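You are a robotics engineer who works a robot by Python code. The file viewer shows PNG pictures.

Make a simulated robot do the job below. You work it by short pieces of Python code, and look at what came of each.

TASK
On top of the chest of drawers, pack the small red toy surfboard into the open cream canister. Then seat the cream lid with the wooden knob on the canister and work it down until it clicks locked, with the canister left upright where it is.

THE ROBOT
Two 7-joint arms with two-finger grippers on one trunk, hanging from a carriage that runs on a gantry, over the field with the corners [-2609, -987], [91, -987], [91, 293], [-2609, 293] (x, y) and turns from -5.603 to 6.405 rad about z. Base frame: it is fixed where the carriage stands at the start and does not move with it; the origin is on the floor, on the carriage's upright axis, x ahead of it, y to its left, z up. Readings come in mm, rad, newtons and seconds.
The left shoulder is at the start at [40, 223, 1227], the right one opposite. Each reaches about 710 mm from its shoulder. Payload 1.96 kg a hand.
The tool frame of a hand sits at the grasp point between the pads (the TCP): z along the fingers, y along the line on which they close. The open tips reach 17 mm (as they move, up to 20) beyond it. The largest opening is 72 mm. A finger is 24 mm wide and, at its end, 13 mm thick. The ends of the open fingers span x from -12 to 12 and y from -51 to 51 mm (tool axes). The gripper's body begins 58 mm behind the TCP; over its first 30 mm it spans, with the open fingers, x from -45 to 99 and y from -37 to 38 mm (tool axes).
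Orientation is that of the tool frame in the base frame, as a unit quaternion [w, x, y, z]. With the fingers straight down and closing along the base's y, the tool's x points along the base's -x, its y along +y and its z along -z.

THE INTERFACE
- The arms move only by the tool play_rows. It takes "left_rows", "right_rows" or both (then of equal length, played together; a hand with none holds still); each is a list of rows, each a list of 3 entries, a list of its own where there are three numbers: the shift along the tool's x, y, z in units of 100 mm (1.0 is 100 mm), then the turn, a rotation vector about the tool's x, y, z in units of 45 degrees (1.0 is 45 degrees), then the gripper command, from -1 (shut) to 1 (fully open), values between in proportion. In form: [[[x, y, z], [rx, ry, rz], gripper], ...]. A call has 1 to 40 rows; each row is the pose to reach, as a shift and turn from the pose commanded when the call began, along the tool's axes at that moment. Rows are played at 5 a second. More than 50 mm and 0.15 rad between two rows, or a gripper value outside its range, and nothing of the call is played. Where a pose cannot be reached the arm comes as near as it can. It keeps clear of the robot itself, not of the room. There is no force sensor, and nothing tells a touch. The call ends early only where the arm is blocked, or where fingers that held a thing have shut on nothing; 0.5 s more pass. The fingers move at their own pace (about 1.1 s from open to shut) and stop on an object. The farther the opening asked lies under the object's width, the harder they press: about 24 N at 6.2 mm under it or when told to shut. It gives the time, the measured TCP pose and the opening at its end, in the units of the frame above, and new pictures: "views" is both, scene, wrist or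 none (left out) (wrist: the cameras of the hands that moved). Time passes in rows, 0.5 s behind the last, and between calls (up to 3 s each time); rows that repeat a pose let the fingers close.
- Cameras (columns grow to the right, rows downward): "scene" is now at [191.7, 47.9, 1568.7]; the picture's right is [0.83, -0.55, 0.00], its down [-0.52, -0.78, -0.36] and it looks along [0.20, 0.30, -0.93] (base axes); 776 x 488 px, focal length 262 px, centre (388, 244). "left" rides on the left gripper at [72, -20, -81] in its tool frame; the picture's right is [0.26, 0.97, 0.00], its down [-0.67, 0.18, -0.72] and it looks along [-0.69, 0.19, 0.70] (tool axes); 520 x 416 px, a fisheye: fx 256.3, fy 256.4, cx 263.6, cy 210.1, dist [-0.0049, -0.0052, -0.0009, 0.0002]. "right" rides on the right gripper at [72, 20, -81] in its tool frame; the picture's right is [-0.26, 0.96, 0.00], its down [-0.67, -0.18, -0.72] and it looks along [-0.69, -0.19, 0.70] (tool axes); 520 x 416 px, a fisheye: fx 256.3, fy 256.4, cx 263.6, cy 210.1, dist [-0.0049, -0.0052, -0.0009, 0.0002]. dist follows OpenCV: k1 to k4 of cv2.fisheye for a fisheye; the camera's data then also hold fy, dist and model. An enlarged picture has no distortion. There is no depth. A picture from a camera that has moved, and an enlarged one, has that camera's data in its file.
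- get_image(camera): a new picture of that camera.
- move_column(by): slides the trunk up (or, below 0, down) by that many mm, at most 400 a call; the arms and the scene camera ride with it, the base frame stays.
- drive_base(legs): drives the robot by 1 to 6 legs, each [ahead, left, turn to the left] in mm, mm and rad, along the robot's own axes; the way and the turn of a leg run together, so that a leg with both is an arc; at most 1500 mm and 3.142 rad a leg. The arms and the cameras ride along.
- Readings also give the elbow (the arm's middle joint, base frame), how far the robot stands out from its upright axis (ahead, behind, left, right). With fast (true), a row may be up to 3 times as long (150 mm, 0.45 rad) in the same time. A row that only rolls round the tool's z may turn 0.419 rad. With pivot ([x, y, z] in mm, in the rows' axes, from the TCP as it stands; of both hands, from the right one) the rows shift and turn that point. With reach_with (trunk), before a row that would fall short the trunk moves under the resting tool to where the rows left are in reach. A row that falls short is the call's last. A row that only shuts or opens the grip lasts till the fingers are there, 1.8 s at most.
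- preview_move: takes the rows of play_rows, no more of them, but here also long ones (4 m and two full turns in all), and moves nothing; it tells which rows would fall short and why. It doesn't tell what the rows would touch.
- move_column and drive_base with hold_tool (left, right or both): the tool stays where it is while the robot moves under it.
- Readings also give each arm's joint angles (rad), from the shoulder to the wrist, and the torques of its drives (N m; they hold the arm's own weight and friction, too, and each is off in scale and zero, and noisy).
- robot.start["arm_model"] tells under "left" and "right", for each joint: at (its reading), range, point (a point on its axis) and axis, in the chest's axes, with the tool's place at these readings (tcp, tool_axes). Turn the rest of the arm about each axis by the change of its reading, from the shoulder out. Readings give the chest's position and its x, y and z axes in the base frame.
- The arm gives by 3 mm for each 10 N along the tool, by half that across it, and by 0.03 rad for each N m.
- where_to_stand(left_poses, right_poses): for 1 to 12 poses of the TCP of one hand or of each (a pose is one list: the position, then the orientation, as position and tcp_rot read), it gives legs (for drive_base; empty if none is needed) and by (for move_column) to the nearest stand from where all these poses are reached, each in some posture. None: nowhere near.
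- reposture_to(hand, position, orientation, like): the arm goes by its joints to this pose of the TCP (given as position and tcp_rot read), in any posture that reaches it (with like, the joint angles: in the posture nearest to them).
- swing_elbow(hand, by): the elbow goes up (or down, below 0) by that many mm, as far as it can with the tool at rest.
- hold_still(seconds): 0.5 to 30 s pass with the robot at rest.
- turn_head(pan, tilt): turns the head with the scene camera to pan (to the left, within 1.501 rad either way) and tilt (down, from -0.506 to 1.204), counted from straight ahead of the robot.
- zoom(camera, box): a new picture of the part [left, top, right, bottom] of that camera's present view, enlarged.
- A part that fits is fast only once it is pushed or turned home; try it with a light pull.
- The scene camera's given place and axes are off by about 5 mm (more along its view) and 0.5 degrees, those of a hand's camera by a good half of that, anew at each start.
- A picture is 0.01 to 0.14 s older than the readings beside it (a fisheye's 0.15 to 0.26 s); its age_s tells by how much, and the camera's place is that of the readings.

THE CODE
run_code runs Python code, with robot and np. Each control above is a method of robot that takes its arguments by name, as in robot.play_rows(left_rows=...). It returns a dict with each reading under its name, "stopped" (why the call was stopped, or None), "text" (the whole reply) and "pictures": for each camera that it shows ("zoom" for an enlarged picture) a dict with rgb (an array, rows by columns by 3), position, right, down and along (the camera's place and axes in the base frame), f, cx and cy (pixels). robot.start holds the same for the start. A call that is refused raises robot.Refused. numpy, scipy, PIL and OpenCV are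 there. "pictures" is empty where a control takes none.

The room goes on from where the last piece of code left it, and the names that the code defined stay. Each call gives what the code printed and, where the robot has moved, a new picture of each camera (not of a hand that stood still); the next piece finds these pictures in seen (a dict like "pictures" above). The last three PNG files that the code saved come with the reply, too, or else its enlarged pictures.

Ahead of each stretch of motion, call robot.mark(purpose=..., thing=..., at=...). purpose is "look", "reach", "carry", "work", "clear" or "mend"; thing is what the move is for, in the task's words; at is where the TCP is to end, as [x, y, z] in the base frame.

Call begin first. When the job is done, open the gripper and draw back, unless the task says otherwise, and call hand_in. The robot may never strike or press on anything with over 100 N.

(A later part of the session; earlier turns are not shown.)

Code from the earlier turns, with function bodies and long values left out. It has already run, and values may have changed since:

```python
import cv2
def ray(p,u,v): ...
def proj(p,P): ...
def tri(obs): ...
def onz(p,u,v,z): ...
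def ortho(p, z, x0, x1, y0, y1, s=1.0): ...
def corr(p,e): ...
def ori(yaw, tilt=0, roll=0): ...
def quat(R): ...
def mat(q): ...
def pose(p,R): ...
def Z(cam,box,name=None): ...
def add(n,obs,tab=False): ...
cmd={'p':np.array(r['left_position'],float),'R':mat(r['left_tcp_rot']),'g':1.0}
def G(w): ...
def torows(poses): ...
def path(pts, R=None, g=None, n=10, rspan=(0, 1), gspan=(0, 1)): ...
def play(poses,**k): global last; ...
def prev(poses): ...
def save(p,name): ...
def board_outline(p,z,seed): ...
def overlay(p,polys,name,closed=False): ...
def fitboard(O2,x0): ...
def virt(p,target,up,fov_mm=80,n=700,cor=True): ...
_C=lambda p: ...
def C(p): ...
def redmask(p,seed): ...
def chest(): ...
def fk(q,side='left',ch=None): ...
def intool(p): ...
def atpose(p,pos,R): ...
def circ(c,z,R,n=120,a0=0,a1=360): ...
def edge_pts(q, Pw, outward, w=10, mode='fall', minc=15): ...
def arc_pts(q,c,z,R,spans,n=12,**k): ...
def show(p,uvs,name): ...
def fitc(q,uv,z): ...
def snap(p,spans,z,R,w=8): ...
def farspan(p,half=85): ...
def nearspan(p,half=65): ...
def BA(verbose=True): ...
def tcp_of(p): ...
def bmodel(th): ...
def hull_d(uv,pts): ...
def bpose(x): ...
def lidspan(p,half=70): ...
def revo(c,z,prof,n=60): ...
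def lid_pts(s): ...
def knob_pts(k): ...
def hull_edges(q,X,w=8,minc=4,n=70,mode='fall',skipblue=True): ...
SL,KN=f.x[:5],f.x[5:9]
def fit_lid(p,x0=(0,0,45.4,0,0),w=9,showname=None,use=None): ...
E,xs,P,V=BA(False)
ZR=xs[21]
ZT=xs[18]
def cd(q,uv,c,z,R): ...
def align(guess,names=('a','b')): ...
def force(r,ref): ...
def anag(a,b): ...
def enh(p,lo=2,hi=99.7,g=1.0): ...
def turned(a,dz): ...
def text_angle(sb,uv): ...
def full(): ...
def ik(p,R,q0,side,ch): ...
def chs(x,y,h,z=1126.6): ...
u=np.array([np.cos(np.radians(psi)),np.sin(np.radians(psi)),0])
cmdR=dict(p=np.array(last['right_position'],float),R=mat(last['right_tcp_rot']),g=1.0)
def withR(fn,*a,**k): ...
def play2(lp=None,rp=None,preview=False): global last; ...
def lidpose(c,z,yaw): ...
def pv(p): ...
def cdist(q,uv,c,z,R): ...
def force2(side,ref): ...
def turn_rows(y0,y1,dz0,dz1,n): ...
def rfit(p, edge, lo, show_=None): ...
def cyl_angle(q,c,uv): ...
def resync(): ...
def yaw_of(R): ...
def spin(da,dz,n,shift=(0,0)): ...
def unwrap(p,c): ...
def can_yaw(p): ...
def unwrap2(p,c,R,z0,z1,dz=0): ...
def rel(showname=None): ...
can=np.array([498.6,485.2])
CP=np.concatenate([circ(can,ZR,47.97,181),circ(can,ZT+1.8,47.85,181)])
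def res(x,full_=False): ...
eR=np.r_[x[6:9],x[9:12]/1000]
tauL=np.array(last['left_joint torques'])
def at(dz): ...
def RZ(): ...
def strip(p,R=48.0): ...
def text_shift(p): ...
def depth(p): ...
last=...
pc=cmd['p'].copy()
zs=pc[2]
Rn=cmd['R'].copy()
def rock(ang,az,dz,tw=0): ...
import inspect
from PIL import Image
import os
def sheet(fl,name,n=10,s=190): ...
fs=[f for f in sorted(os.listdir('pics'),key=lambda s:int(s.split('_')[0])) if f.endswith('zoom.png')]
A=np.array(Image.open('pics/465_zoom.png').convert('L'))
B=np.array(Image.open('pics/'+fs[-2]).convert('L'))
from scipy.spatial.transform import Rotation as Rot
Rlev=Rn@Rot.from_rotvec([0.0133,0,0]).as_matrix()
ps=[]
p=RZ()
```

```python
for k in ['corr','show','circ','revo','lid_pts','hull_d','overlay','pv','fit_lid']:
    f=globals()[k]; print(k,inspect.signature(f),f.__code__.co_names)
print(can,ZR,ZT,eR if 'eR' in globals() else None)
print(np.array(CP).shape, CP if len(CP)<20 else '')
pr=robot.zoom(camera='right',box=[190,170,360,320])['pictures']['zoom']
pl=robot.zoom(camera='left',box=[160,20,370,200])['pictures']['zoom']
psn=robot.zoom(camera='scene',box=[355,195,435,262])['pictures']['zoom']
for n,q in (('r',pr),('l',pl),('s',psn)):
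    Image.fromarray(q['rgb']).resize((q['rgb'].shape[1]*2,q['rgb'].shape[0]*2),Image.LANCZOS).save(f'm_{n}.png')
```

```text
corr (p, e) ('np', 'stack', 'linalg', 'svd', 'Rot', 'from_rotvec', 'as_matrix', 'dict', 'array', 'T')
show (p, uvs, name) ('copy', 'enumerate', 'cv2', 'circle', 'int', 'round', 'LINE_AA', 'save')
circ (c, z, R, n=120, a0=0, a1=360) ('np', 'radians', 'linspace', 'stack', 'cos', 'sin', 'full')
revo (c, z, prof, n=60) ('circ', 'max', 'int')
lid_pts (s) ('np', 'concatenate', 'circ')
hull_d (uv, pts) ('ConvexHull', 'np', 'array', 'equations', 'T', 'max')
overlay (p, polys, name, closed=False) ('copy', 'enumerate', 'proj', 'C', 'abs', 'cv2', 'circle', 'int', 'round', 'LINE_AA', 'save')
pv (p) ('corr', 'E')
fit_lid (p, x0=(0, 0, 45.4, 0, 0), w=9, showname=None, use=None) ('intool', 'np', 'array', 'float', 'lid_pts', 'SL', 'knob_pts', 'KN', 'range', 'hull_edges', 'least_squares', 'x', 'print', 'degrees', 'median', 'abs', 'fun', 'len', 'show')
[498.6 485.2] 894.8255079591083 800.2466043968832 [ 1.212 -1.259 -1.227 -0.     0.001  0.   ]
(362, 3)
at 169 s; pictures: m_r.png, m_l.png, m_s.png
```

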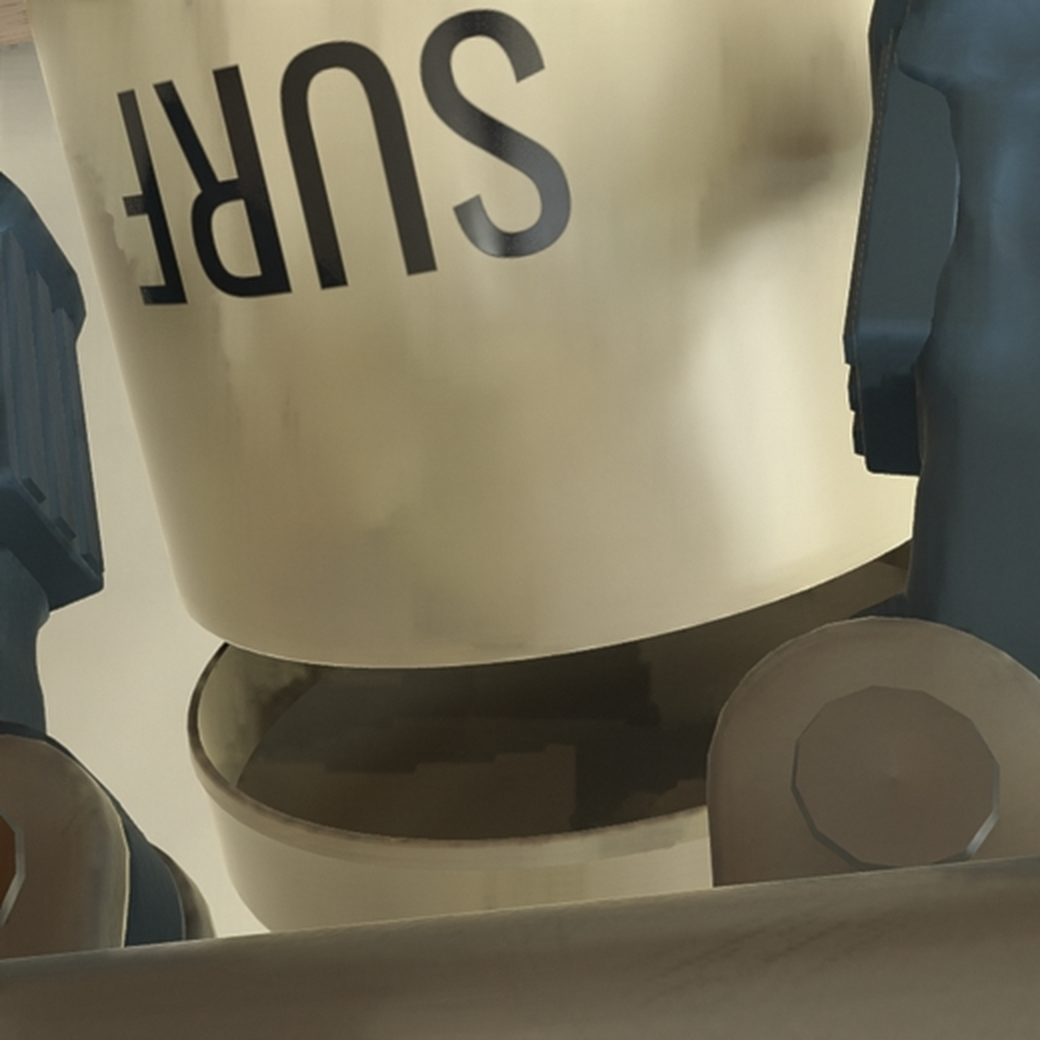

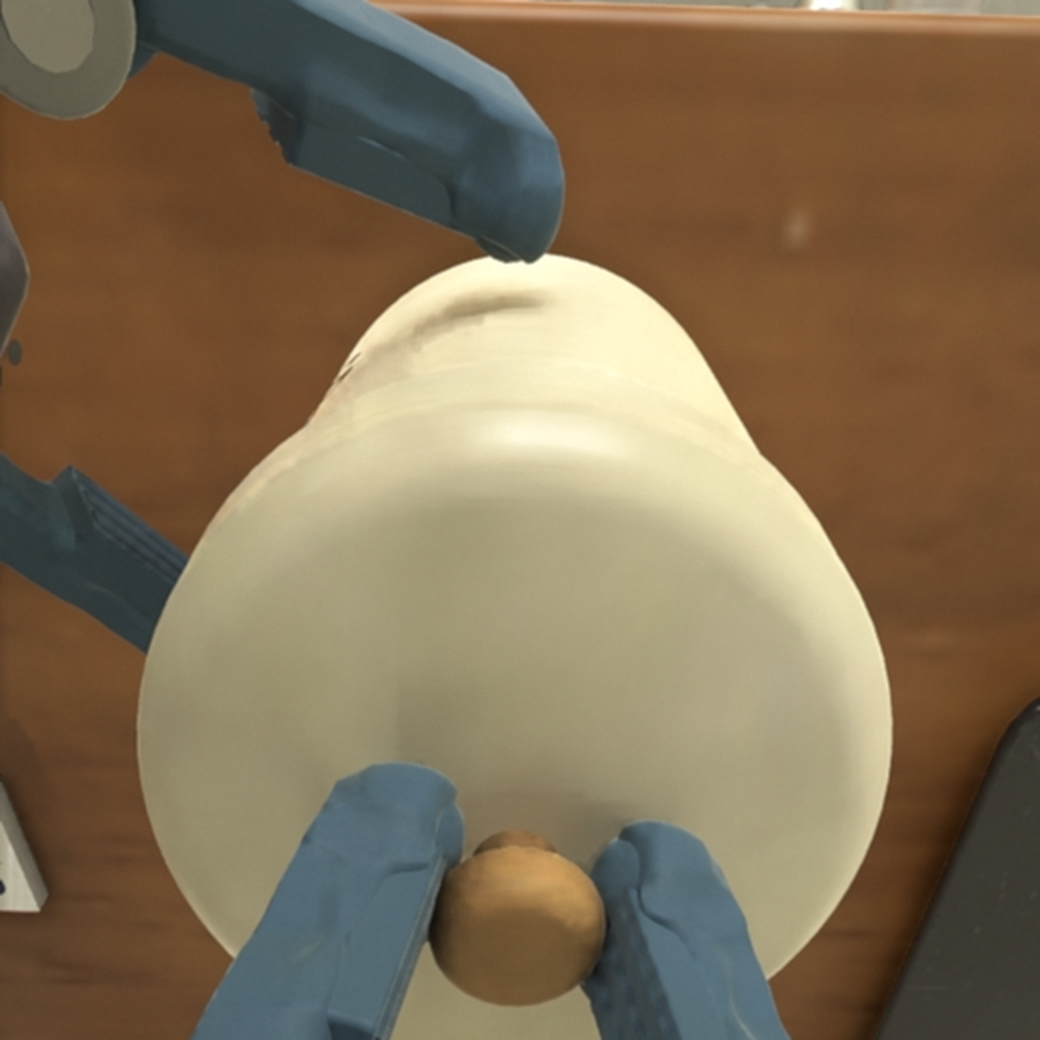

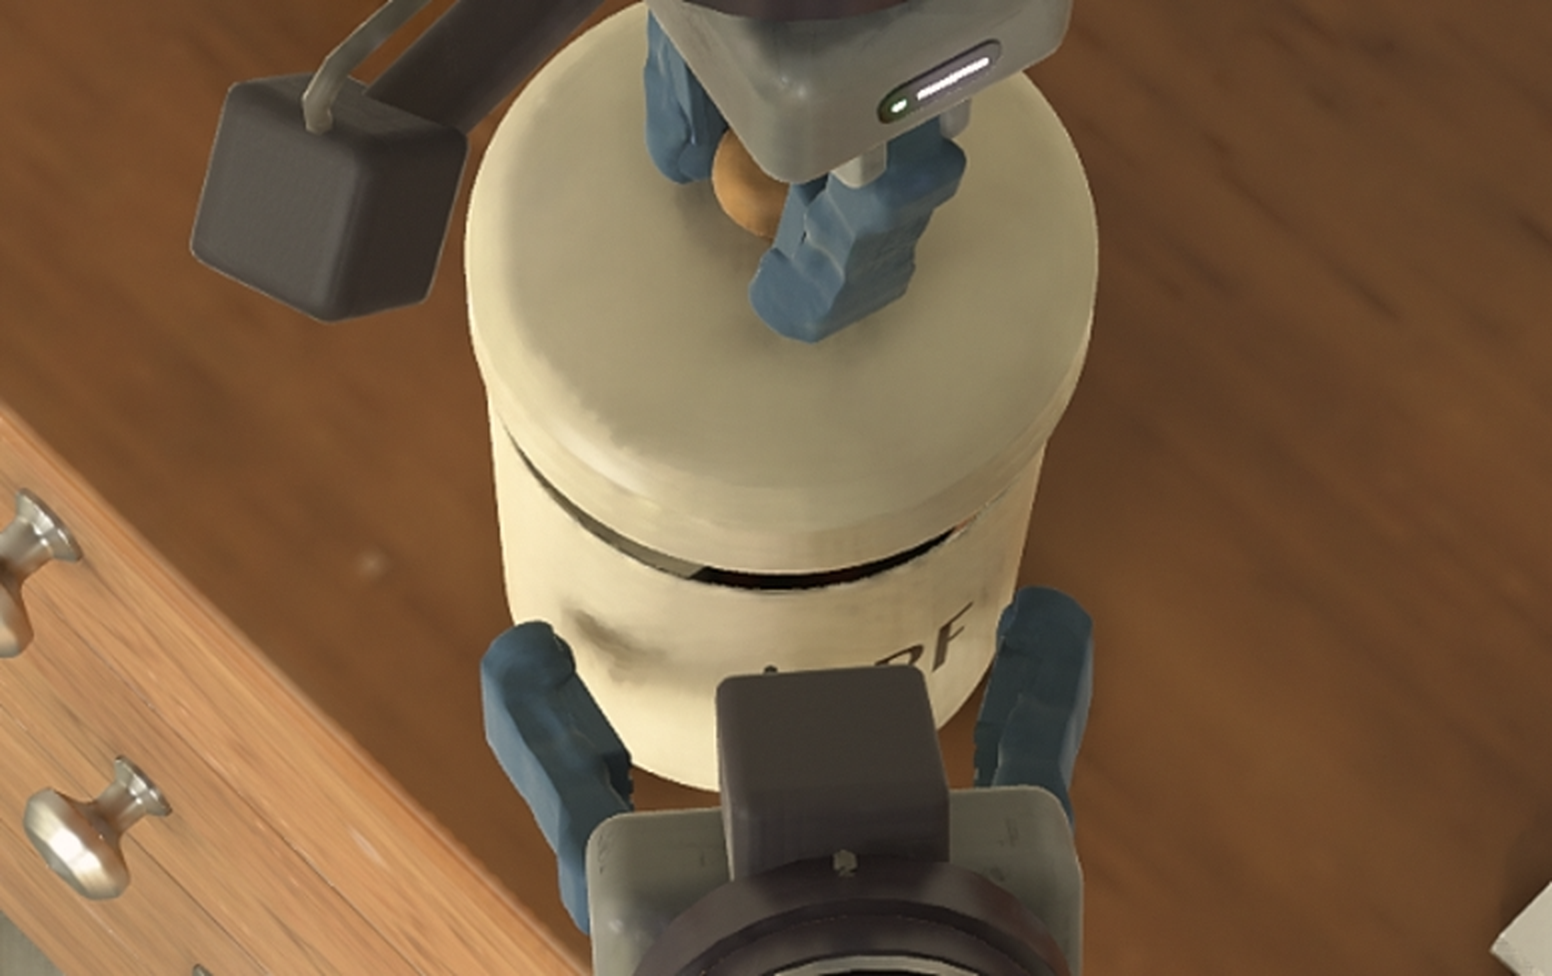

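```python
from scipy.optimize import least_squares
LP=lid_pts(SL); print(LP.min(0),LP.max(0),CP.min(0),CP.max(0), type(E))
def fit_both(q,zl,name,selc,sell):
    lc=np.array([498.,484.]); cc=np.array(can,float)
    Lz=LP.copy()
    for it in range(4):
        w=10 if it<2 else 4
        ul=np.array(hull_edges(q,Lz+np.r_[lc,zl],w=w,n=160,minc=10))
        uc=np.array(hull_edges(q,CP+np.r_[cc,0],w=w,n=240,minc=10))
        ul=ul[sell(ul)]; uc=uc[selc(uc)]
        a=least_squares(lambda x:hull_d(proj(q,Lz+np.r_[x,zl]),ul),lc,loss='soft_l1',f_scale=0.3); lc=a.x
        b=least_squares(lambda x:hull_d(proj(q,CP+np.r_[x,0]),uc),cc,loss='soft_l1',f_scale=0.3); cc=b.x
    v=np.r_[can,0]-q['position']; v=v[:2]/np.linalg.norm(v[:2]); n=np.array([-v[1],v[0]])
    print(name,'lid',lc,len(ul),np.median(abs(a.fun)),'can',cc,len(uc),np.median(abs(b.fun)),'lateral',n,(lc-cc)@n,'along',(lc-cc)@v)
    im=q['rgb'].copy()
    for u_ in ul: cv2.circle(im,(int(round(u_[0])),int(round(u_[1]))),1,(255,0,0),-1)
    for u_ in uc: cv2.circle(im,(int(round(u_[0])),int(round(u_[1]))),1,(0,255,0),-1)
    Image.fromarray(im).save(name+'.png')
    return lc,cc
import cv2
try:
    fit_both(pl,911.7,'fl',lambda u:(u[:,1]<208)&~((u[:,0]>235)&(u[:,0]<278)),lambda u:(u[:,1]>235)&(u[:,1]<470))
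    fit_both(psn,911.7,'fs',lambda u:(u[:,1]>225)&(u[:,1]<295),lambda u:(u[:,1]>40)&(u[:,1]<190))
except Exception as e:
    import traceback; traceback.print_exc()
```

```text
[-50.144 -50.114   0.   ] [50.144 50.114 25.2  ] [450.63  437.23  802.047] [546.57  533.17  894.826] <class 'dict'>
Traceback (most recent call last):
  File "code122", line 22, in <module>
    fit_both(pl,911.7,'fl',lambda u:(u[:,1]<208)&~((u[:,0]>235)&(u[:,0]<278)),lambda u:(u[:,1]>235)&(u[:,1]<470))
    ~~~~~~~~^^^^^^^^^^^^^^^^^^^^^^^^^^^^^^^^^^^^^^^^^^^^^^^^^^^^^^^^^^^^^^^^^^^^^^^^^^^^^^^^^^^^^^^^^^^^^^^^^^^^^
  File "code122", line 10, in fit_both
    ul=ul[sell(ul)]; uc=uc[selc(uc)]
                           ~~~~^^^^
  File "code122", line 22, in <lambda>
    fit_both(pl,911.7,'fl',lambda u:(u[:,1]<208)&~((u[:,0]>235)&(u[:,0]<278)),lambda u:(u[:,1]>235)&(u[:,1]<470))
                                     ~^^^^^
IndexError: too many indices for array: array is 1-dimensional, but 2 were indexed
at 169 s; pictures: none, as the robot has not moved
```

```python
CP0=CP-np.r_[CP[:,:2].min(0)/2+CP[:,:2].max(0)/2,0]
t1=hull_d(np.array([[0,0],[1,0],[1,1],[0,1.]]),np.array([[2,0.5],[0.5,0.5],[3,3.]])); print(t1)
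def fit_both(q,zl,name,selc,sell):
    lc=np.array([498.,484.]); cc=np.array(can,float)
    for it in range(4):
        w=10 if it<2 else 5
        ul=np.array(hull_edges(q,LP+np.r_[lc,zl],w=w,n=160,minc=6))
        uc=np.array(hull_edges(q,CP0+np.r_[cc,0],w=w,n=240,minc=6))
        ul=ul[sell(ul)]; uc=uc[selc(uc)]
        a=least_squares(lambda x:hull_d(proj(q,LP+np.r_[x,zl]),ul),lc,loss='soft_l1',f_scale=0.3); lc=a.x
        b=least_squares(lambda x:hull_d(proj(q,CP0+np.r_[x,0]),uc),cc,loss='soft_l1',f_scale=0.3); cc=b.x
    v=np.r_[can,0]-q['position']; v=v[:2]/np.linalg.norm(v[:2]); n=np.array([-v[1],v[0]])
    print(name,'lid',lc,len(ul),np.median(abs(a.fun)),'can',cc,len(uc),np.median(abs(b.fun)),'lateral',n,(lc-cc)@n,'along',(lc-cc)@v)
    im=q['rgb'].copy()
    for u_ in ul: cv2.circle(im,(int(round(u_[0])),int(round(u_[1]))),1,(255,0,0),-1)
    for u_ in uc: cv2.circle(im,(int(round(u_[0])),int(round(u_[1]))),1,(0,255,0),-1)
    Image.fromarray(im).save(name+'.png')
    return lc,cc
for args in ((pl,911.7,'fl',lambda u:(u[:,1]<208)&~((u[:,0]>235)&(u[:,0]<278)),lambda u:(u[:,1]>235)&(u[:,1]<470)),(psn,911.7,'fs',lambda u:(u[:,1]>225)&(u[:,1]<295),lambda u:(u[:,1]>40)&(u[:,1]<190))):
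    try: fit_both(*args)
    except Exception as e:
        import traceback; traceback.print_exc()
```

```text
[ 1.  -0.5  2. ]
fl lid [497.146 483.701] 66 0.30343329808709996 can [497.958 484.765] 59 0.3078926114821421 lateral [-0.023  1.   ] -1.0454015170245337 along -0.8351254393470876
fs lid [498.571 485.515] 53 0.5152655332811946 can [495.743 484.328] 32 0.12280711138362221 lateral [-0.668  0.744] -1.0059684024835194 along 2.8966415172255706
at 169 s; pictures: fl.png, fs.png
```

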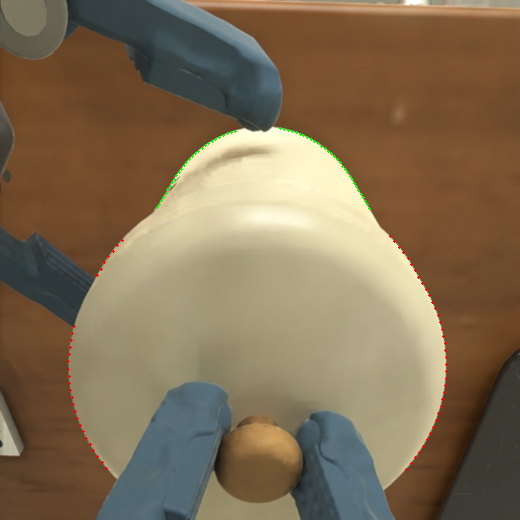

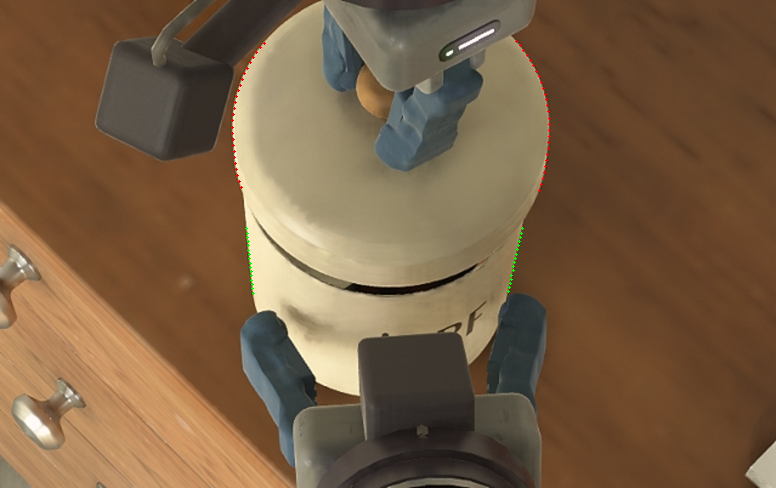

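```python
pc=pc+np.array([0,1.0,0]); Rn=Rlev.copy()
print(at(0))
robot.mark(purpose='carry',thing='cream lid with the wooden knob',at=[float(x) for x in at(0)[0]])
r=play2([at(d) for d in (26,21,17,15,14,13,12,11,9.5,7.5,5.5,3.5,2,1,0,-1,-3,-5,-5)])
print(force2('left',tauL))
p=RZ(); print(depth(p),can_yaw(p)); _=rel()
```

```text
(array([497.068, 484.603, 925.811]), array([[-0.97 ,  0.242, -0.003],
       [ 0.242,  0.97 , -0.013],
       [ 0.   , -0.013, -1.   ]]), -1)
left cmd [497.068 484.603 920.811] meas [495.4, 485.7, 925.4] fk [497.185 485.052 926.368] rot err [0.071 0.014 0.113] w 16.7
  q [2.539, 0.063, -0.19, 2.014, -0.079, -0.529, -0.204] tau [5.62, -1.0, -0.47, -2.4, 0.22, 0.65, -0.11] elbow [337.4, 479.7, 1319.7]
right cmd [464.132 443.593 858.181] meas [463.7, 443.8, 858.1] fk [464.851 443.948 858.459] rot err [0. 0. 0.] w 72.2
  q [1.518, -0.291, 1.086, 1.431, 0.271, 0.532, -1.126] tau [10.09, -0.44, 5.85, -0.71, -1.38, 0.33, 0.02] elbow [336.2, 103.3, 1097.8]
view 79 t 173.0 chest [84.8, 280.5, 1123.1]
[-2.73  -0.878 13.522]
[12.89, 12.58, 12.61] (0.88, -9.850000000000001)
lid base centre in tool [-0.905  0.63  43.91 ] tilt deg [-0.064 -0.755] rms px 0.17459465334015078 50 12
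at 173 s; pictures: scene, left, 480_zoom.png, 481_zoom.png, 482_zoom.png
```

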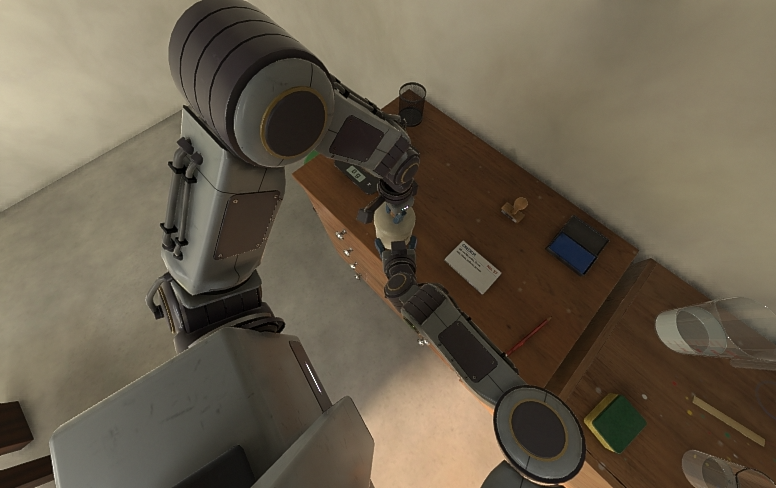

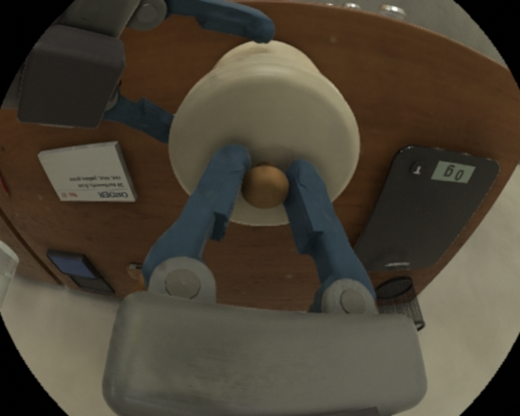

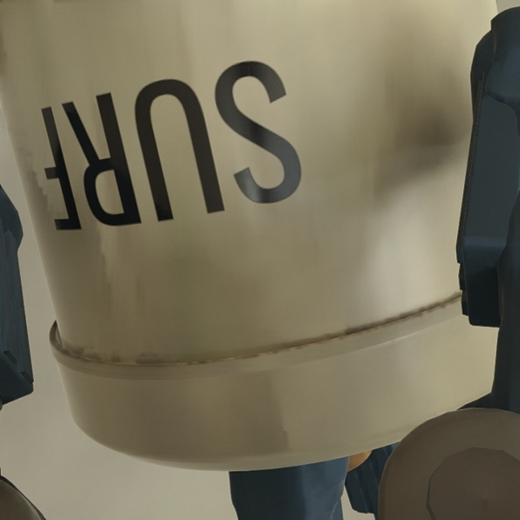

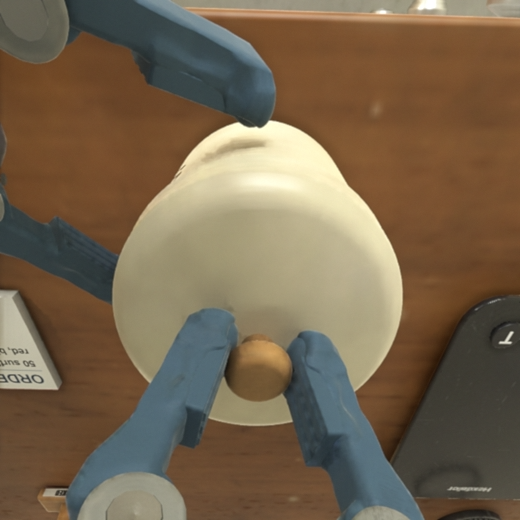

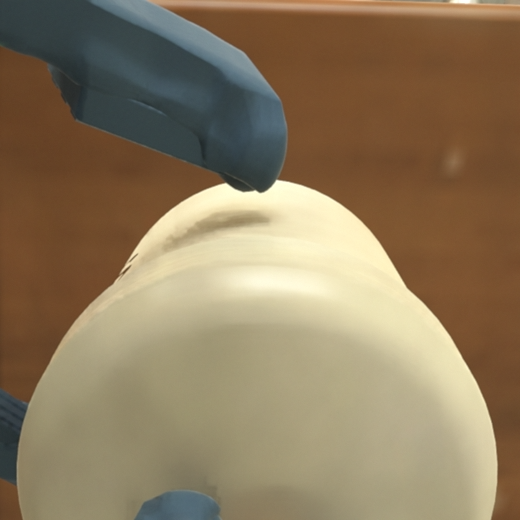

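```python
import json
def loadp(n):
    d=json.load(open(f'pics/{n}_zoom.json'))
    q={k:(np.array(v) if isinstance(v,list) else v) for k,v in d.items()}
    q['rgb']=np.array(Image.open(f'pics/{n}_zoom.png').convert('RGB')); q['cam']='right'
    return q
def ecc(A,B,box):
    l,t,r_,b=box
    a=cv2.cvtColor(A,cv2.COLOR_RGB2GRAY).astype(np.float32); c=cv2.cvtColor(B,cv2.COLOR_RGB2GRAY).astype(np.float32)
    a=a/cv2.GaussianBlur(a,(0,0),6); c=c/cv2.GaussianBlur(c,(0,0),6)
    M=np.eye(2,3,dtype=np.float32)
    cc,M=cv2.findTransformECC(a[t:b,l:r_],c[t:b,l:r_],M,cv2.MOTION_TRANSLATION,(3,100,1e-5),None,3)
    return M[:,2]
from scipy.ndimage import gaussian_filter1d
def edge_y(im,x0,x1,y0,y1):
    g=im.astype(float)[...,2][y0:y1,x0:x1]
    d=np.abs(np.gradient(gaussian_filter1d(g,0.8,axis=0),axis=0)); out=[]
    for j in range(d.shape[1]):
        k=np.clip(d[:,j].argmax(),1,d.shape[0]-2); a,b,c=d[k-1:k+2,j]; out.append(y0+k+0.5*(a-c)/(a-2*b+c-1e-9))
    return np.mean(out)
ref=loadp(480)['rgb']
for n in (440,442,446,449,453,455,458,465,468,480):
    im=loadp(n)['rgb']; s=ecc(ref,im,(80,50,300,240))
    print(n,'text',s.round(2),'top edge',[round(edge_y(im,a,a+20,440,495)-s[1],2) for a in (140,170,195)])
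def Rface(psi,tilt):
    ps_,t=np.radians(psi),np.radians(tilt); uu=np.array([np.cos(ps_),np.sin(ps_),0]); up=np.array([0,0,1.])
    z=uu*np.sin(t)-up*np.cos(t); x=-uu*np.cos(t)-up*np.sin(t); return np.stack([x,np.cross(z,x),z],1)
print(Rface(50,55).round(3))
C0=np.array([498.2,485.2]); u2=np.array([np.cos(np.radians(76)),np.sin(np.radians(76)),0])
Rl2=Rface(-14,0); Rr2=Rface(76,38)
pL=np.r_[C0,931]+u2*29; pR=np.r_[C0,931]-u2*37
p0=at(0)[0]
lp=[(at(-2)[0],Rn,-1),(p0,Rn,-1),(p0,Rn,G(30))]
sv=dict(cmd); cmd.update(p=p0,g=G(30))
lp+=path([p0+[0,0,52],np.r_[pL[:2],975],pL],Rl2,-1,n=13,rspan=(0.2,0.8),gspan=(0.4,0.65))
cmd.update(sv)
rp=withR(path,[cmdR['p']-u*35+[0,0,25],pR-u2*35+[0,0,15],pR],Rr2,-1,n=16,rspan=(0.15,0.9),gspan=(0.35,0.75))
for a,b in zip(lp,rp): print(a[0].round(1),round(float(np.linalg.norm(a[0][:2]-C0)),1),round(a[2],2),'|',b[0].round(1),round(float(np.linalg.norm(b[0][:2]-C0)),1),round(b[2],2))
r=play2(lp,rp,preview=True); print(r['text'] if isinstance(r,dict) else r)
```

```text
440 text [-6.36  0.41] top edge [np.float64(449.35), np.float64(454.17), np.float64(455.93)]
442 text [-4.66 -0.67] top edge [np.float64(448.68), np.float64(453.39), np.float64(454.99)]
446 text [-6.26 -1.41] top edge [np.float64(447.85), np.float64(452.18), np.float64(453.6)]
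449 text [-5.95 -1.22] top edge [np.float64(453.97), np.float64(459.32), np.float64(461.11)]
453 text [-5.4   0.25] top edge [np.float64(447.52), np.float64(452.15), np.float64(453.69)]
455 text [ 2.12 10.69] top edge [np.float64(454.86), np.float64(463.02), np.float64(465.62)]
458 text [ 1.22 -2.3 ] top edge [np.float64(459.1), np.float64(466.13), np.float64(468.53)]
465 text [ 1.22 -2.3 ] top edge [np.float64(458.94), np.float64(466.14), np.float64(468.52)]
468 text [-0.57 -3.08] top edge [np.float64(473.57), np.float64(482.8), np.float64(485.46)]
480 text [0. 0.] top edge [np.float64(460.7), np.float64(467.62), np.float64(469.72)]
[[-0.369 -0.766  0.527]
 [-0.439  0.643  0.628]
 [-0.819  0.    -0.574]]
[497.1 484.6 923.8] 1.3 -1 | [462.8 442.  859.8] 55.8 1.0
[497.1 484.6 925.8] 1.3 -1 | [461.  439.4 862.6] 59.0 1.0
[497.1 484.6 925.8] 1.3 -0.17 | [459.1 436.2 866.8] 62.7 1.0
[497.1 484.6 928.5] 1.3 -0.17 | [457.7 432.7 872.6] 66.3 1.0
[497.1 484.8 933.1] 1.1 -0.17 | [457.3 429.4 879.6] 69.2 1.0
[497.3 485.3 939.1] 0.9 -0.17 | [458.  426.6 887.6] 71.0 1.0
[497.6 486.5 946.4] 1.4 -0.17 | [459.9 424.7 896.1] 71.6 0.68
[498.3 488.9 954.2] 3.7 -0.17 | [463.  423.7 904.8] 70.9 0.25
[499.5 493.3 961.5] 8.2 -0.33 | [466.8 423.9 913.1] 68.9 -0.18
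[501.7 501.  964.2] 16.2 -0.68 | [471.4 425.4 920.7] 65.6 -0.59
[503.5 507.3 958.8] 22.8 -1.0 | [476.2 428.3 927. ] 61.0 -0.99
[504.5 510.7 951.4] 26.2 -1.0 | [480.9 432.7 931.4] 55.3 -1.0
[504.9 512.3 944.3] 27.9 -1.0 | [484.7 438.  933.2] 49.0 -1.0
[505.1 513.1 938.2] 28.7 -1.0 | [487.2 443.1 933. ] 43.5 -1.0
[505.2 513.3 933.7] 29.0 -1.0 | [488.6 447.  931.9] 39.4 -1.0
[505.2 513.3 931. ] 29.0 -1.0 | [489.2 449.3 931. ] 37.0 -1.0
every row is in reach
True
at 173 s; pictures: scene
```

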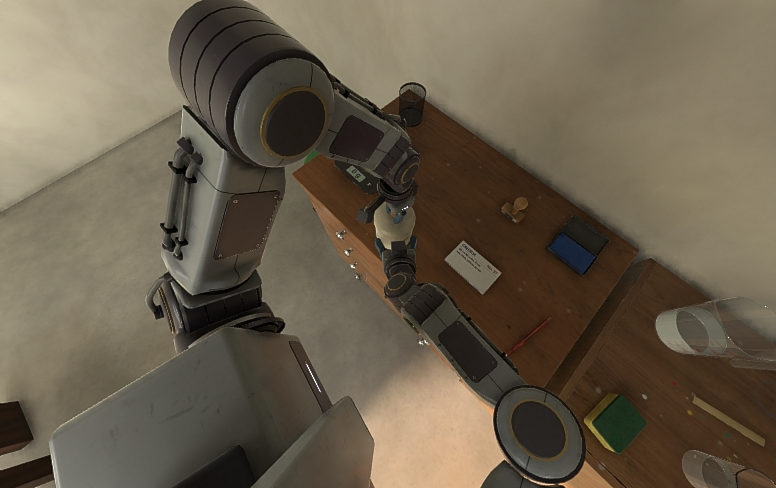

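```python
def finger_pts(p,R,g):
    w=(g+1)*36; P=[]
    for s in (-1,1):
        for z in np.arange(-58,20,3.5):
            th=13+max(0,(5-z))*0.25
            for x in (-12,0,12):
                for y in (w/2,w/2+th): P.append([x,s*y,z])
    return np.array(P)@R.T+p
def gap(P):
    rr=np.linalg.norm(P[:,:2]-C0,axis=1); z=P[:,2]
    def cyl(R_,z0,z1):
        a=rr-R_; b=np.maximum(z0-z,z-z1); return np.where((a>0)|(b>0),np.hypot(np.maximum(a,0),np.maximum(b,0)),np.maximum(a,b))
    return min(cyl(48,800,895).min(),cyl(50.2,881.5,903).min(),cyl(38,890,906.5).min(),cyl(10.6,906,926).min())
pL=np.r_[C0,931]+u2*31; pR=np.r_[C0,933]-u2*38
lp=[(at(-2)[0],Rn,-1),(p0,Rn,-1),(p0,Rn,G(30))]
sv=dict(cmd); cmd.update(p=p0,g=G(30))
lp+=path([p0+[0,0,46],np.r_[pL[:2],968],pL],Rl2,-1,n=12,rspan=(0.2,0.8),gspan=(0.38,0.6))
cmd.update(sv)
rp=withR(path,[cmdR['p']-u*45+[0,0,25],pR-u2*50+[0,0,28],pR],Rr2,-1,n=15,rspan=(0.15,0.9),gspan=(0.3,0.65))
for a,b in zip(lp,rp): print(a[0].round(1),round(a[2],2),round(gap(finger_pts(*a)),1),'|',b[0].round(1),round(b[2],2),round(gap(finger_pts(*b)),1),round(gap(finger_pts(b[0],b[1],min(1,b[2]+0.5))),1))
r=play2(lp,rp,preview=True)
```

```text
[497.1 484.6 923.8] -1 -9.2 | [462.3 441.4 859.9] 1.0 0.9 0.9
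[497.1 484.6 925.8] -1 -8.7 | [459.7 437.7 863.2] 1.0 3.9 3.9
[497.1 484.6 925.8] -0.17 -0.1 | [457.  433.1 868.3] 1.0 7.4 7.4
[497.1 484.6 928.5] -0.17 2.7 | [454.9 428.  875.3] 1.0 11.9 11.9
[497.1 484.9 933.2] -0.17 3.6 | [454.1 423.1 884.2] 1.0 14.2 14.2
[497.4 485.7 939.5] -0.17 4.3 | [454.9 418.9 894.3] 0.63 13.7 16.9
[497.9 487.5 946.7] -0.17 3.1 | [457.4 416.  905.2] 0.12 11.0 14.3
[498.9 491.1 954.1] -0.19 9.2 | [461.5 414.8 916.1] -0.4 11.8 13.4
[500.8 497.7 959.2] -0.62 14.2 | [466.8 415.8 926.2] -0.92 15.9 16.5
[503.  505.7 957.7] -1.0 12.7 | [473.2 419.7 934.2] -1.0 18.5 18.8
[504.5 510.9 951.5] -1.0 7.1 | [479.3 426.4 938.5] -1.0 15.7 16.1
[505.2 513.6 944.6] -1.0 5.7 | [483.9 434.  938.7] -1.0 13.3 13.4
[505.6 514.8 938.4] -1.0 6.9 | [486.7 440.6 936.8] -1.0 9.8 10.3
[505.7 515.2 933.7] -1.0 7.3 | [488.2 445.5 934.6] -1.0 5.7 6.0
[505.7 515.3 931. ] -1.0 5.5 | [489.  448.3 933. ] -1.0 4.1 4.1
every row is in reach
at 173 s; pictures: scene
```

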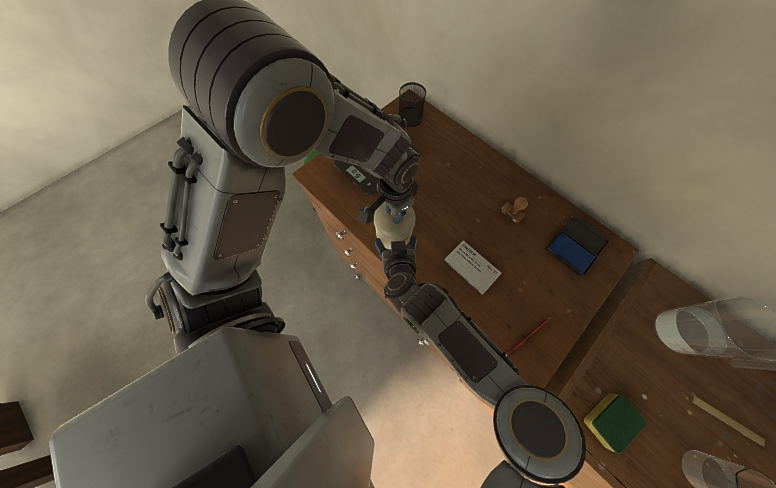

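```python
robot.mark(purpose='reach',thing='cream lid with the wooden knob',at=[float(x) for x in pL])
lp[2]=(lp[2][0],lp[2][1],G(32))
lp=[(a[0],a[1],G(32) if abs(a[2]-G(30))<0.03 else a[2]) for a in lp]
lp=lp[:3]+[lp[2]]+lp[3:]
rp=withR(path,[cmdR['p']-u*45+[0,0,25],pR-u2*50+[0,0,28],pR],Rr2,-1,n=16,rspan=(0.15,0.9),gspan=(0.3,0.65))
r=play2(lp,rp)
tL0=np.array(last['left_joint torques']); tR0=np.array(last['right_joint torques'])
def views(tag):
    a=robot.zoom(camera='right',box=[130,20,400,290])['pictures']['zoom']
    b=robot.zoom(camera='left',box=[90,20,350,280])['pictures']['zoom']
    c=robot.zoom(camera='scene',box=[345,180,445,262])['pictures']['zoom']
    W=Image.new('RGB',(1040+776,520))
    W.paste(Image.fromarray(a['rgb'][::-1,::-1]),(0,0)); W.paste(Image.fromarray(b['rgb'][::-1,::-1]),(520,0)); W.paste(Image.fromarray(c['rgb']),(1040,0))
    W.save(f'v_{tag}.png'); return a,b,c
V0=views('0')
```

```text
left cmd [505.7   515.279 931.   ] meas [506.7, 515.8, 931.8] fk [504.986 515.443 930.705] rot err [-0.072  0.355 -0.009] w 0.0
  q [2.529, 0.105, -0.265, 1.97, -0.08, -0.557, -0.284] tau [10.11, -2.54, -0.19, -3.41, -0.03, -0.04, -0.07] elbow [338.9, 490.5, 1320.5]
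right cmd [489.007 448.329 933.   ] meas [489.1, 448.6, 933.3] fk [490.046 447.881 932.952] rot err [-0.019  0.01   0.262] w 0.0
  q [1.756, -0.407, 1.237, 1.012, 0.604, -0.33, -1.405] tau [11.27, 3.1, 5.15, -2.35, -1.1, 0.13, 0.0] elbow [328.8, 137.5, 1158.0]
view 80 t 176.7 chest [83.8, 280.1, 1125.1]
at 177 s; pictures: scene, right, left, v_0.png
```

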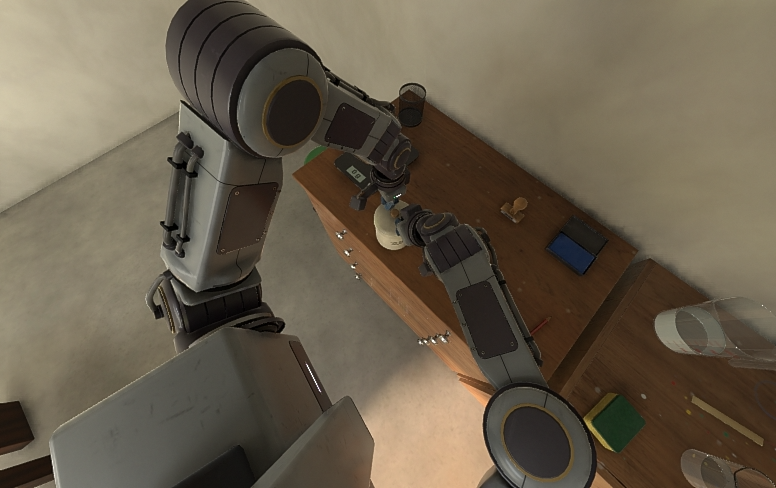

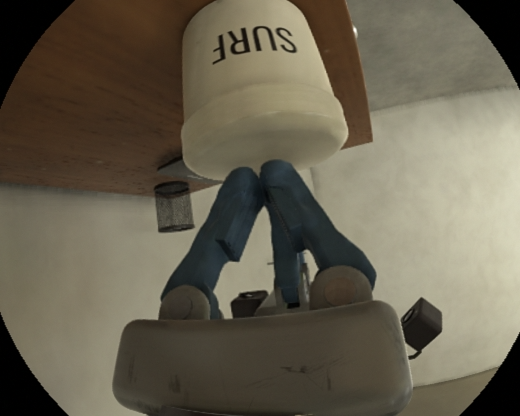

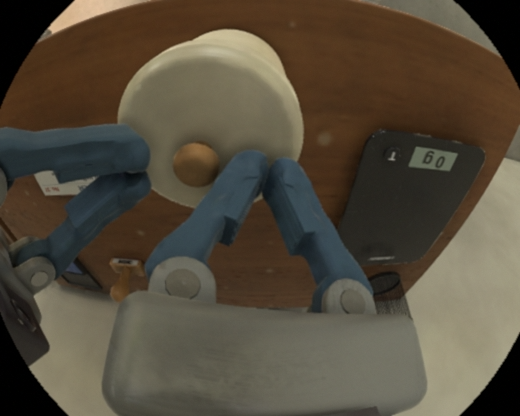

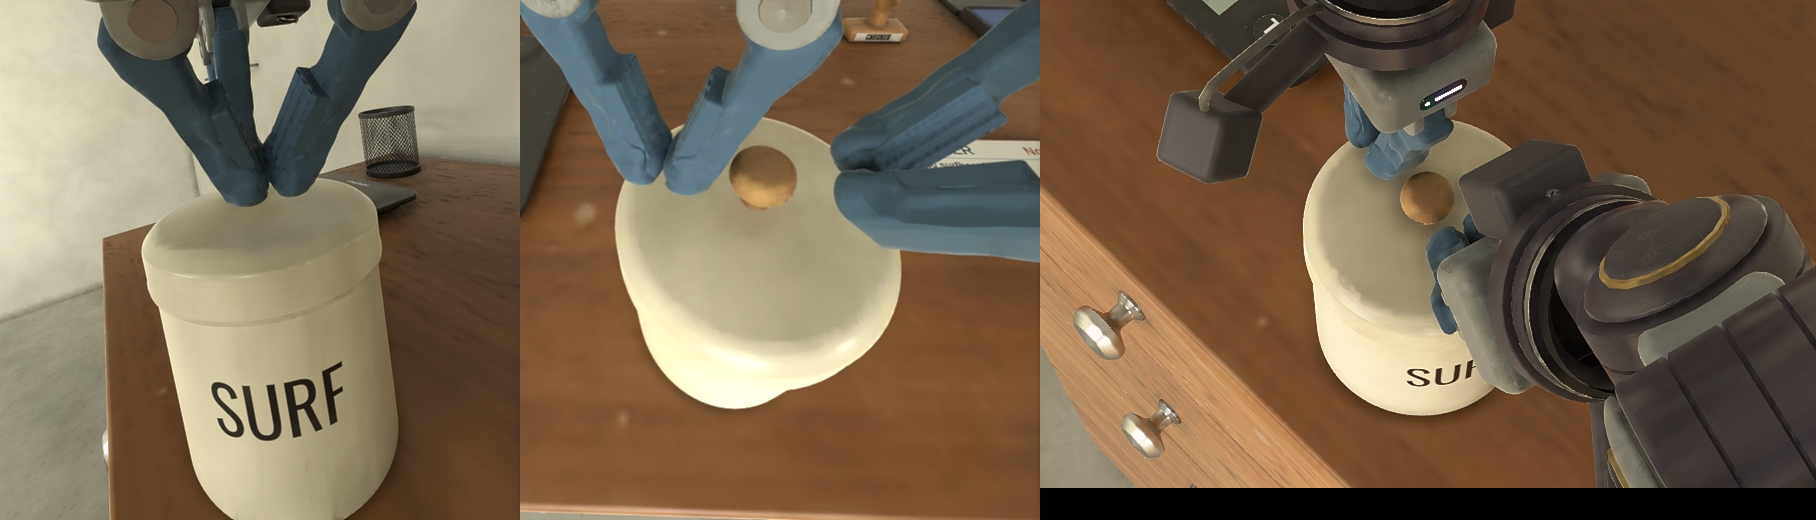

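```python
def RZ2(): return robot.zoom(camera='right',box=[175,0,355,180])['pictures']['zoom']
def SZ(): return robot.zoom(camera='scene',box=[362,205,432,255])['pictures']['zoom']
q0=RZ2(); s0=SZ()
robot.mark(purpose='work',thing='cream lid with the wooden knob',at=[float(pL[0]),float(pL[1]),920.0])
lp=[(np.r_[pL[:2],z],Rl2,-1) for z in (928.5,926,924,922,920)]
rp=[(np.r_[pR[:2],z],Rr2,-1) for z in (929.5,926.5,924,922,920)]
r=play2(lp,rp)
print(force2('left',tL0),force2('right',tR0))
q1=RZ2(); s1=SZ()
def pair(a,b,name):
    W=Image.new('RGB',(1040,520)); W.paste(Image.fromarray(a['rgb'][::-1,::-1]),(0,0)); W.paste(Image.fromarray(b['rgb'][::-1,::-1]),(520,0)); W.resize((1820,910),Image.LANCZOS).save(name)
pair(q0,q1,'pr1.png')
```

```text
left cmd [505.7   515.279 920.   ] meas [505.5, 515.8, 924.3] fk [505.055 515.708 923.982] rot err [-0.185  0.369 -0.009] w 0.0
  q [2.508, 0.108, -0.265, 1.97, -0.086, -0.536, -0.284] tau [5.96, -1.83, -0.02, -2.12, -0.12, 0.19, -0.05] elbow [343.9, 492.2, 1317.4]
right cmd [489.007 448.329 920.   ] meas [490.6, 448.6, 921.6] fk [489.89  449.02  921.566] rot err [0.181 0.166 0.235] w 0.0
  q [1.66, -0.405, 1.333, 0.965, 0.705, -0.264, -1.539] tau [10.22, 1.54, 3.09, -1.94, -0.29, 0.42, -0.03] elbow [333.0, 135.3, 1138.0]
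view 81 t 178.2 chest [84.3, 280.5, 1125.2]
[-2.12  -0.098 13.664] [-0.813 -2.303  6.133]
at 178 s; pictures: scene, right, left, pr1.png
```

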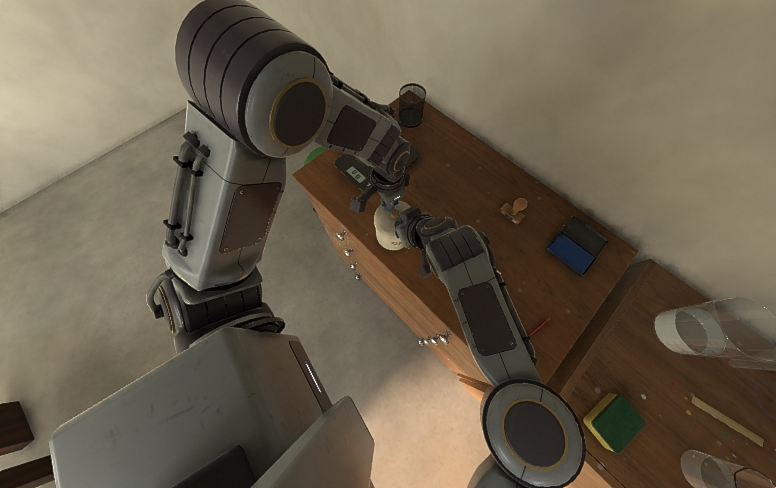

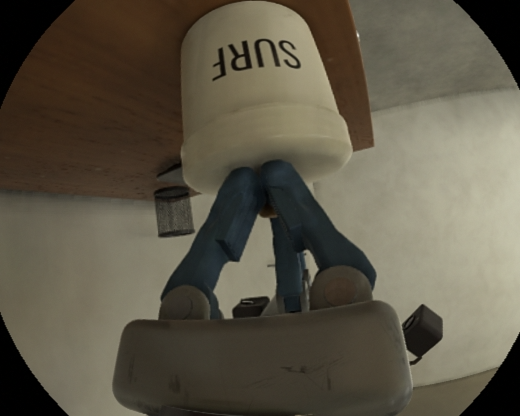

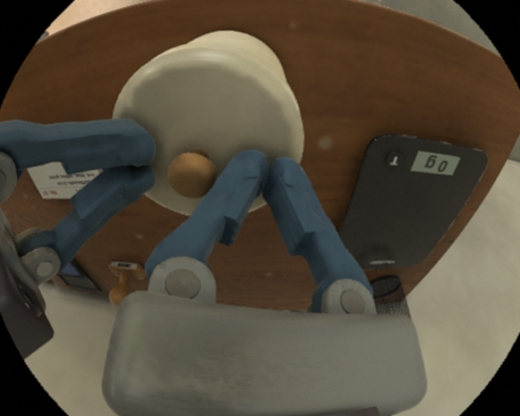

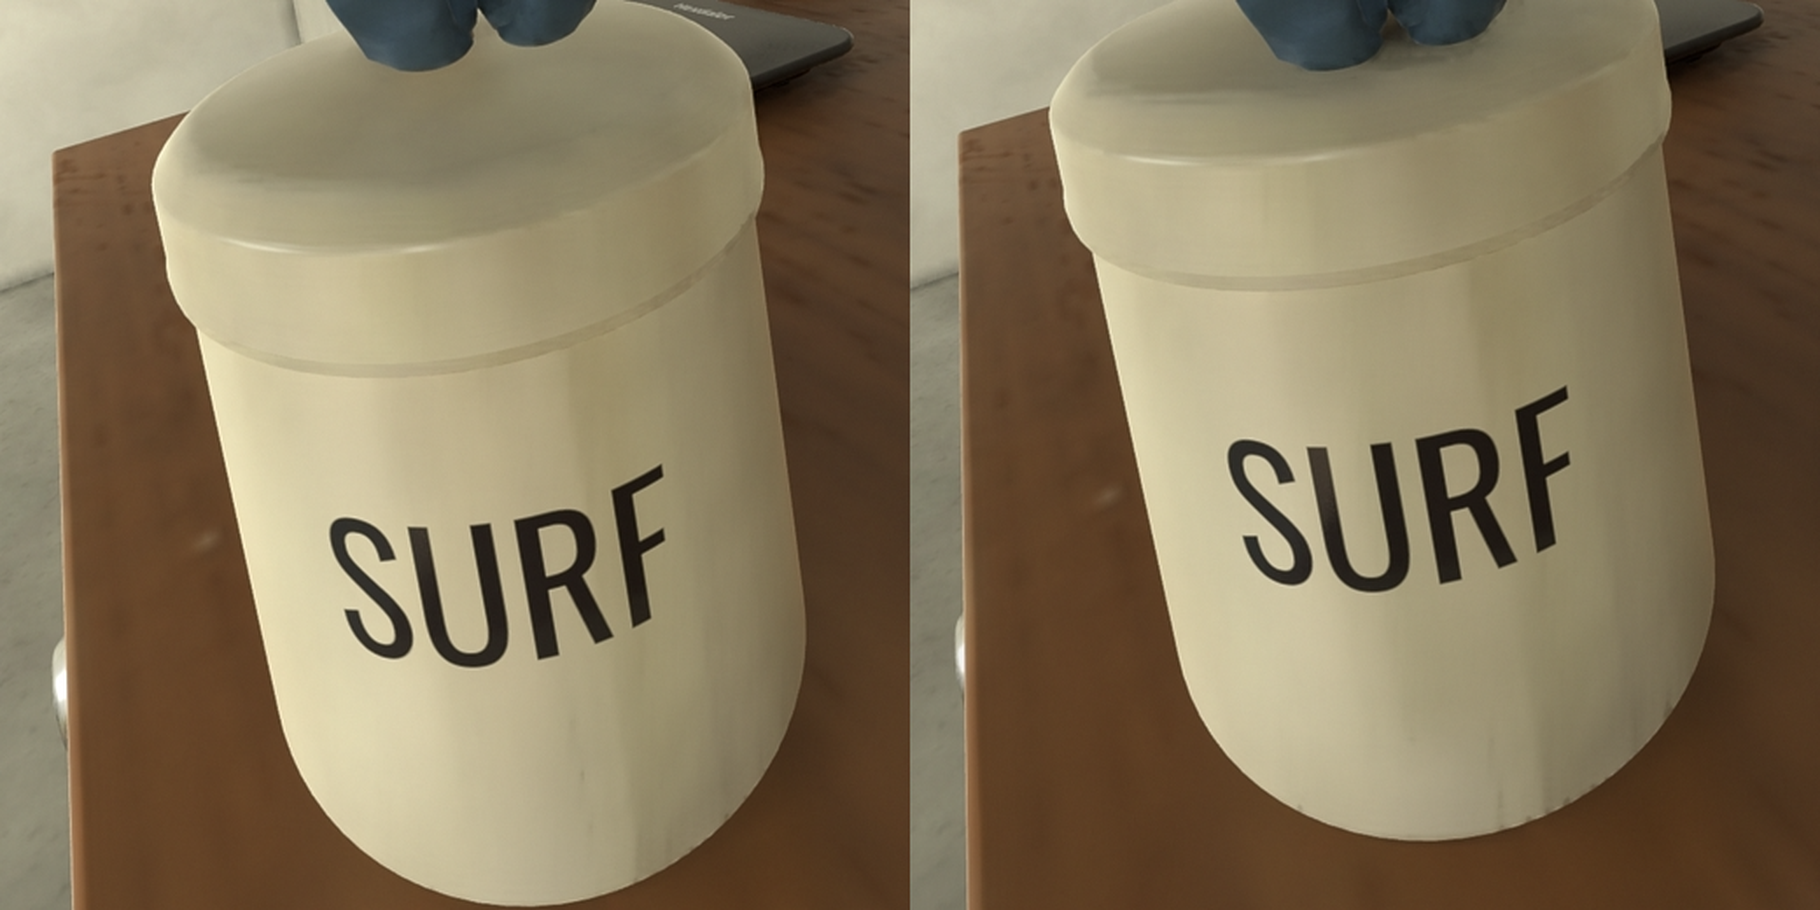

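```python
zL0,zR0=924.2,921.4
def both(FL,FR):
    a=(np.r_[pL[:2],zL0-FL*0.32],Rl2,-1)
    b=(np.r_[pR[:2],zR0-FR*0.26]+u2*max(FR,0)*0.055,Rr2,-1)
    return a,b
seq=[both(*f) for f in ((17,14),(22,21),(27,27),(30,30),(32,32),(32,32),(32,32))]
robot.mark(purpose='work',thing='cream lid with the wooden knob',at=[float(x) for x in seq[-1][0][0]])
r=play2([s[0] for s in seq],[s[1] for s in seq])
print(last.get('stopped'))
print(force2('left',tL0),force2('right',tR0))
q2=RZ2(); s2=SZ()
def ana(a,b,name,flip=True,sc=2):
    A=cv2.cvtColor(a['rgb'],cv2.COLOR_RGB2GRAY); B=cv2.cvtColor(b['rgb'],cv2.COLOR_RGB2GRAY)
    im=np.dstack([A,B,B]); im=im[::-1,::-1] if flip else im
    Image.fromarray(im).resize((im.shape[1]*sc,im.shape[0]*sc),Image.LANCZOS).save(name)
ana(q1,q2,'an_r.png'); ana(s0,s2,'an_s.png',False)
```

```text
left cmd [505.7   515.279 913.96 ] meas [505.9, 515.9, 924.0] fk [505.138 517.8   923.84 ] rot err [-0.427  0.283 -0.136] w 0.0
  q [2.508, 0.112, -0.265, 1.97, -0.087, -0.538, -0.288] tau [2.08, -0.53, 0.12, -1.27, 0.12, 1.18, -0.05] elbow [343.8, 495.0, 1315.2]
right cmd [489.433 450.036 913.08 ] meas [490.8, 448.7, 921.2] fk [489.849 451.198 921.072] rot err [ 0.779 -0.011  0.28 ] w 0.0
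  q [1.606, -0.396, 1.422, 0.948, 0.78, -0.204, -1.63] tau [5.6, 0.81, -1.53, -0.79, 1.44, 0.76, -0.01] elbow [332.1, 134.3, 1128.6]
view 82 t 179.6 chest [84.8, 282.6, 1125.1]
None
[-6.355 -0.723 28.509] [-0.529 -3.622 20.857]
at 180 s; pictures: scene, an_r.png, an_s.png
```

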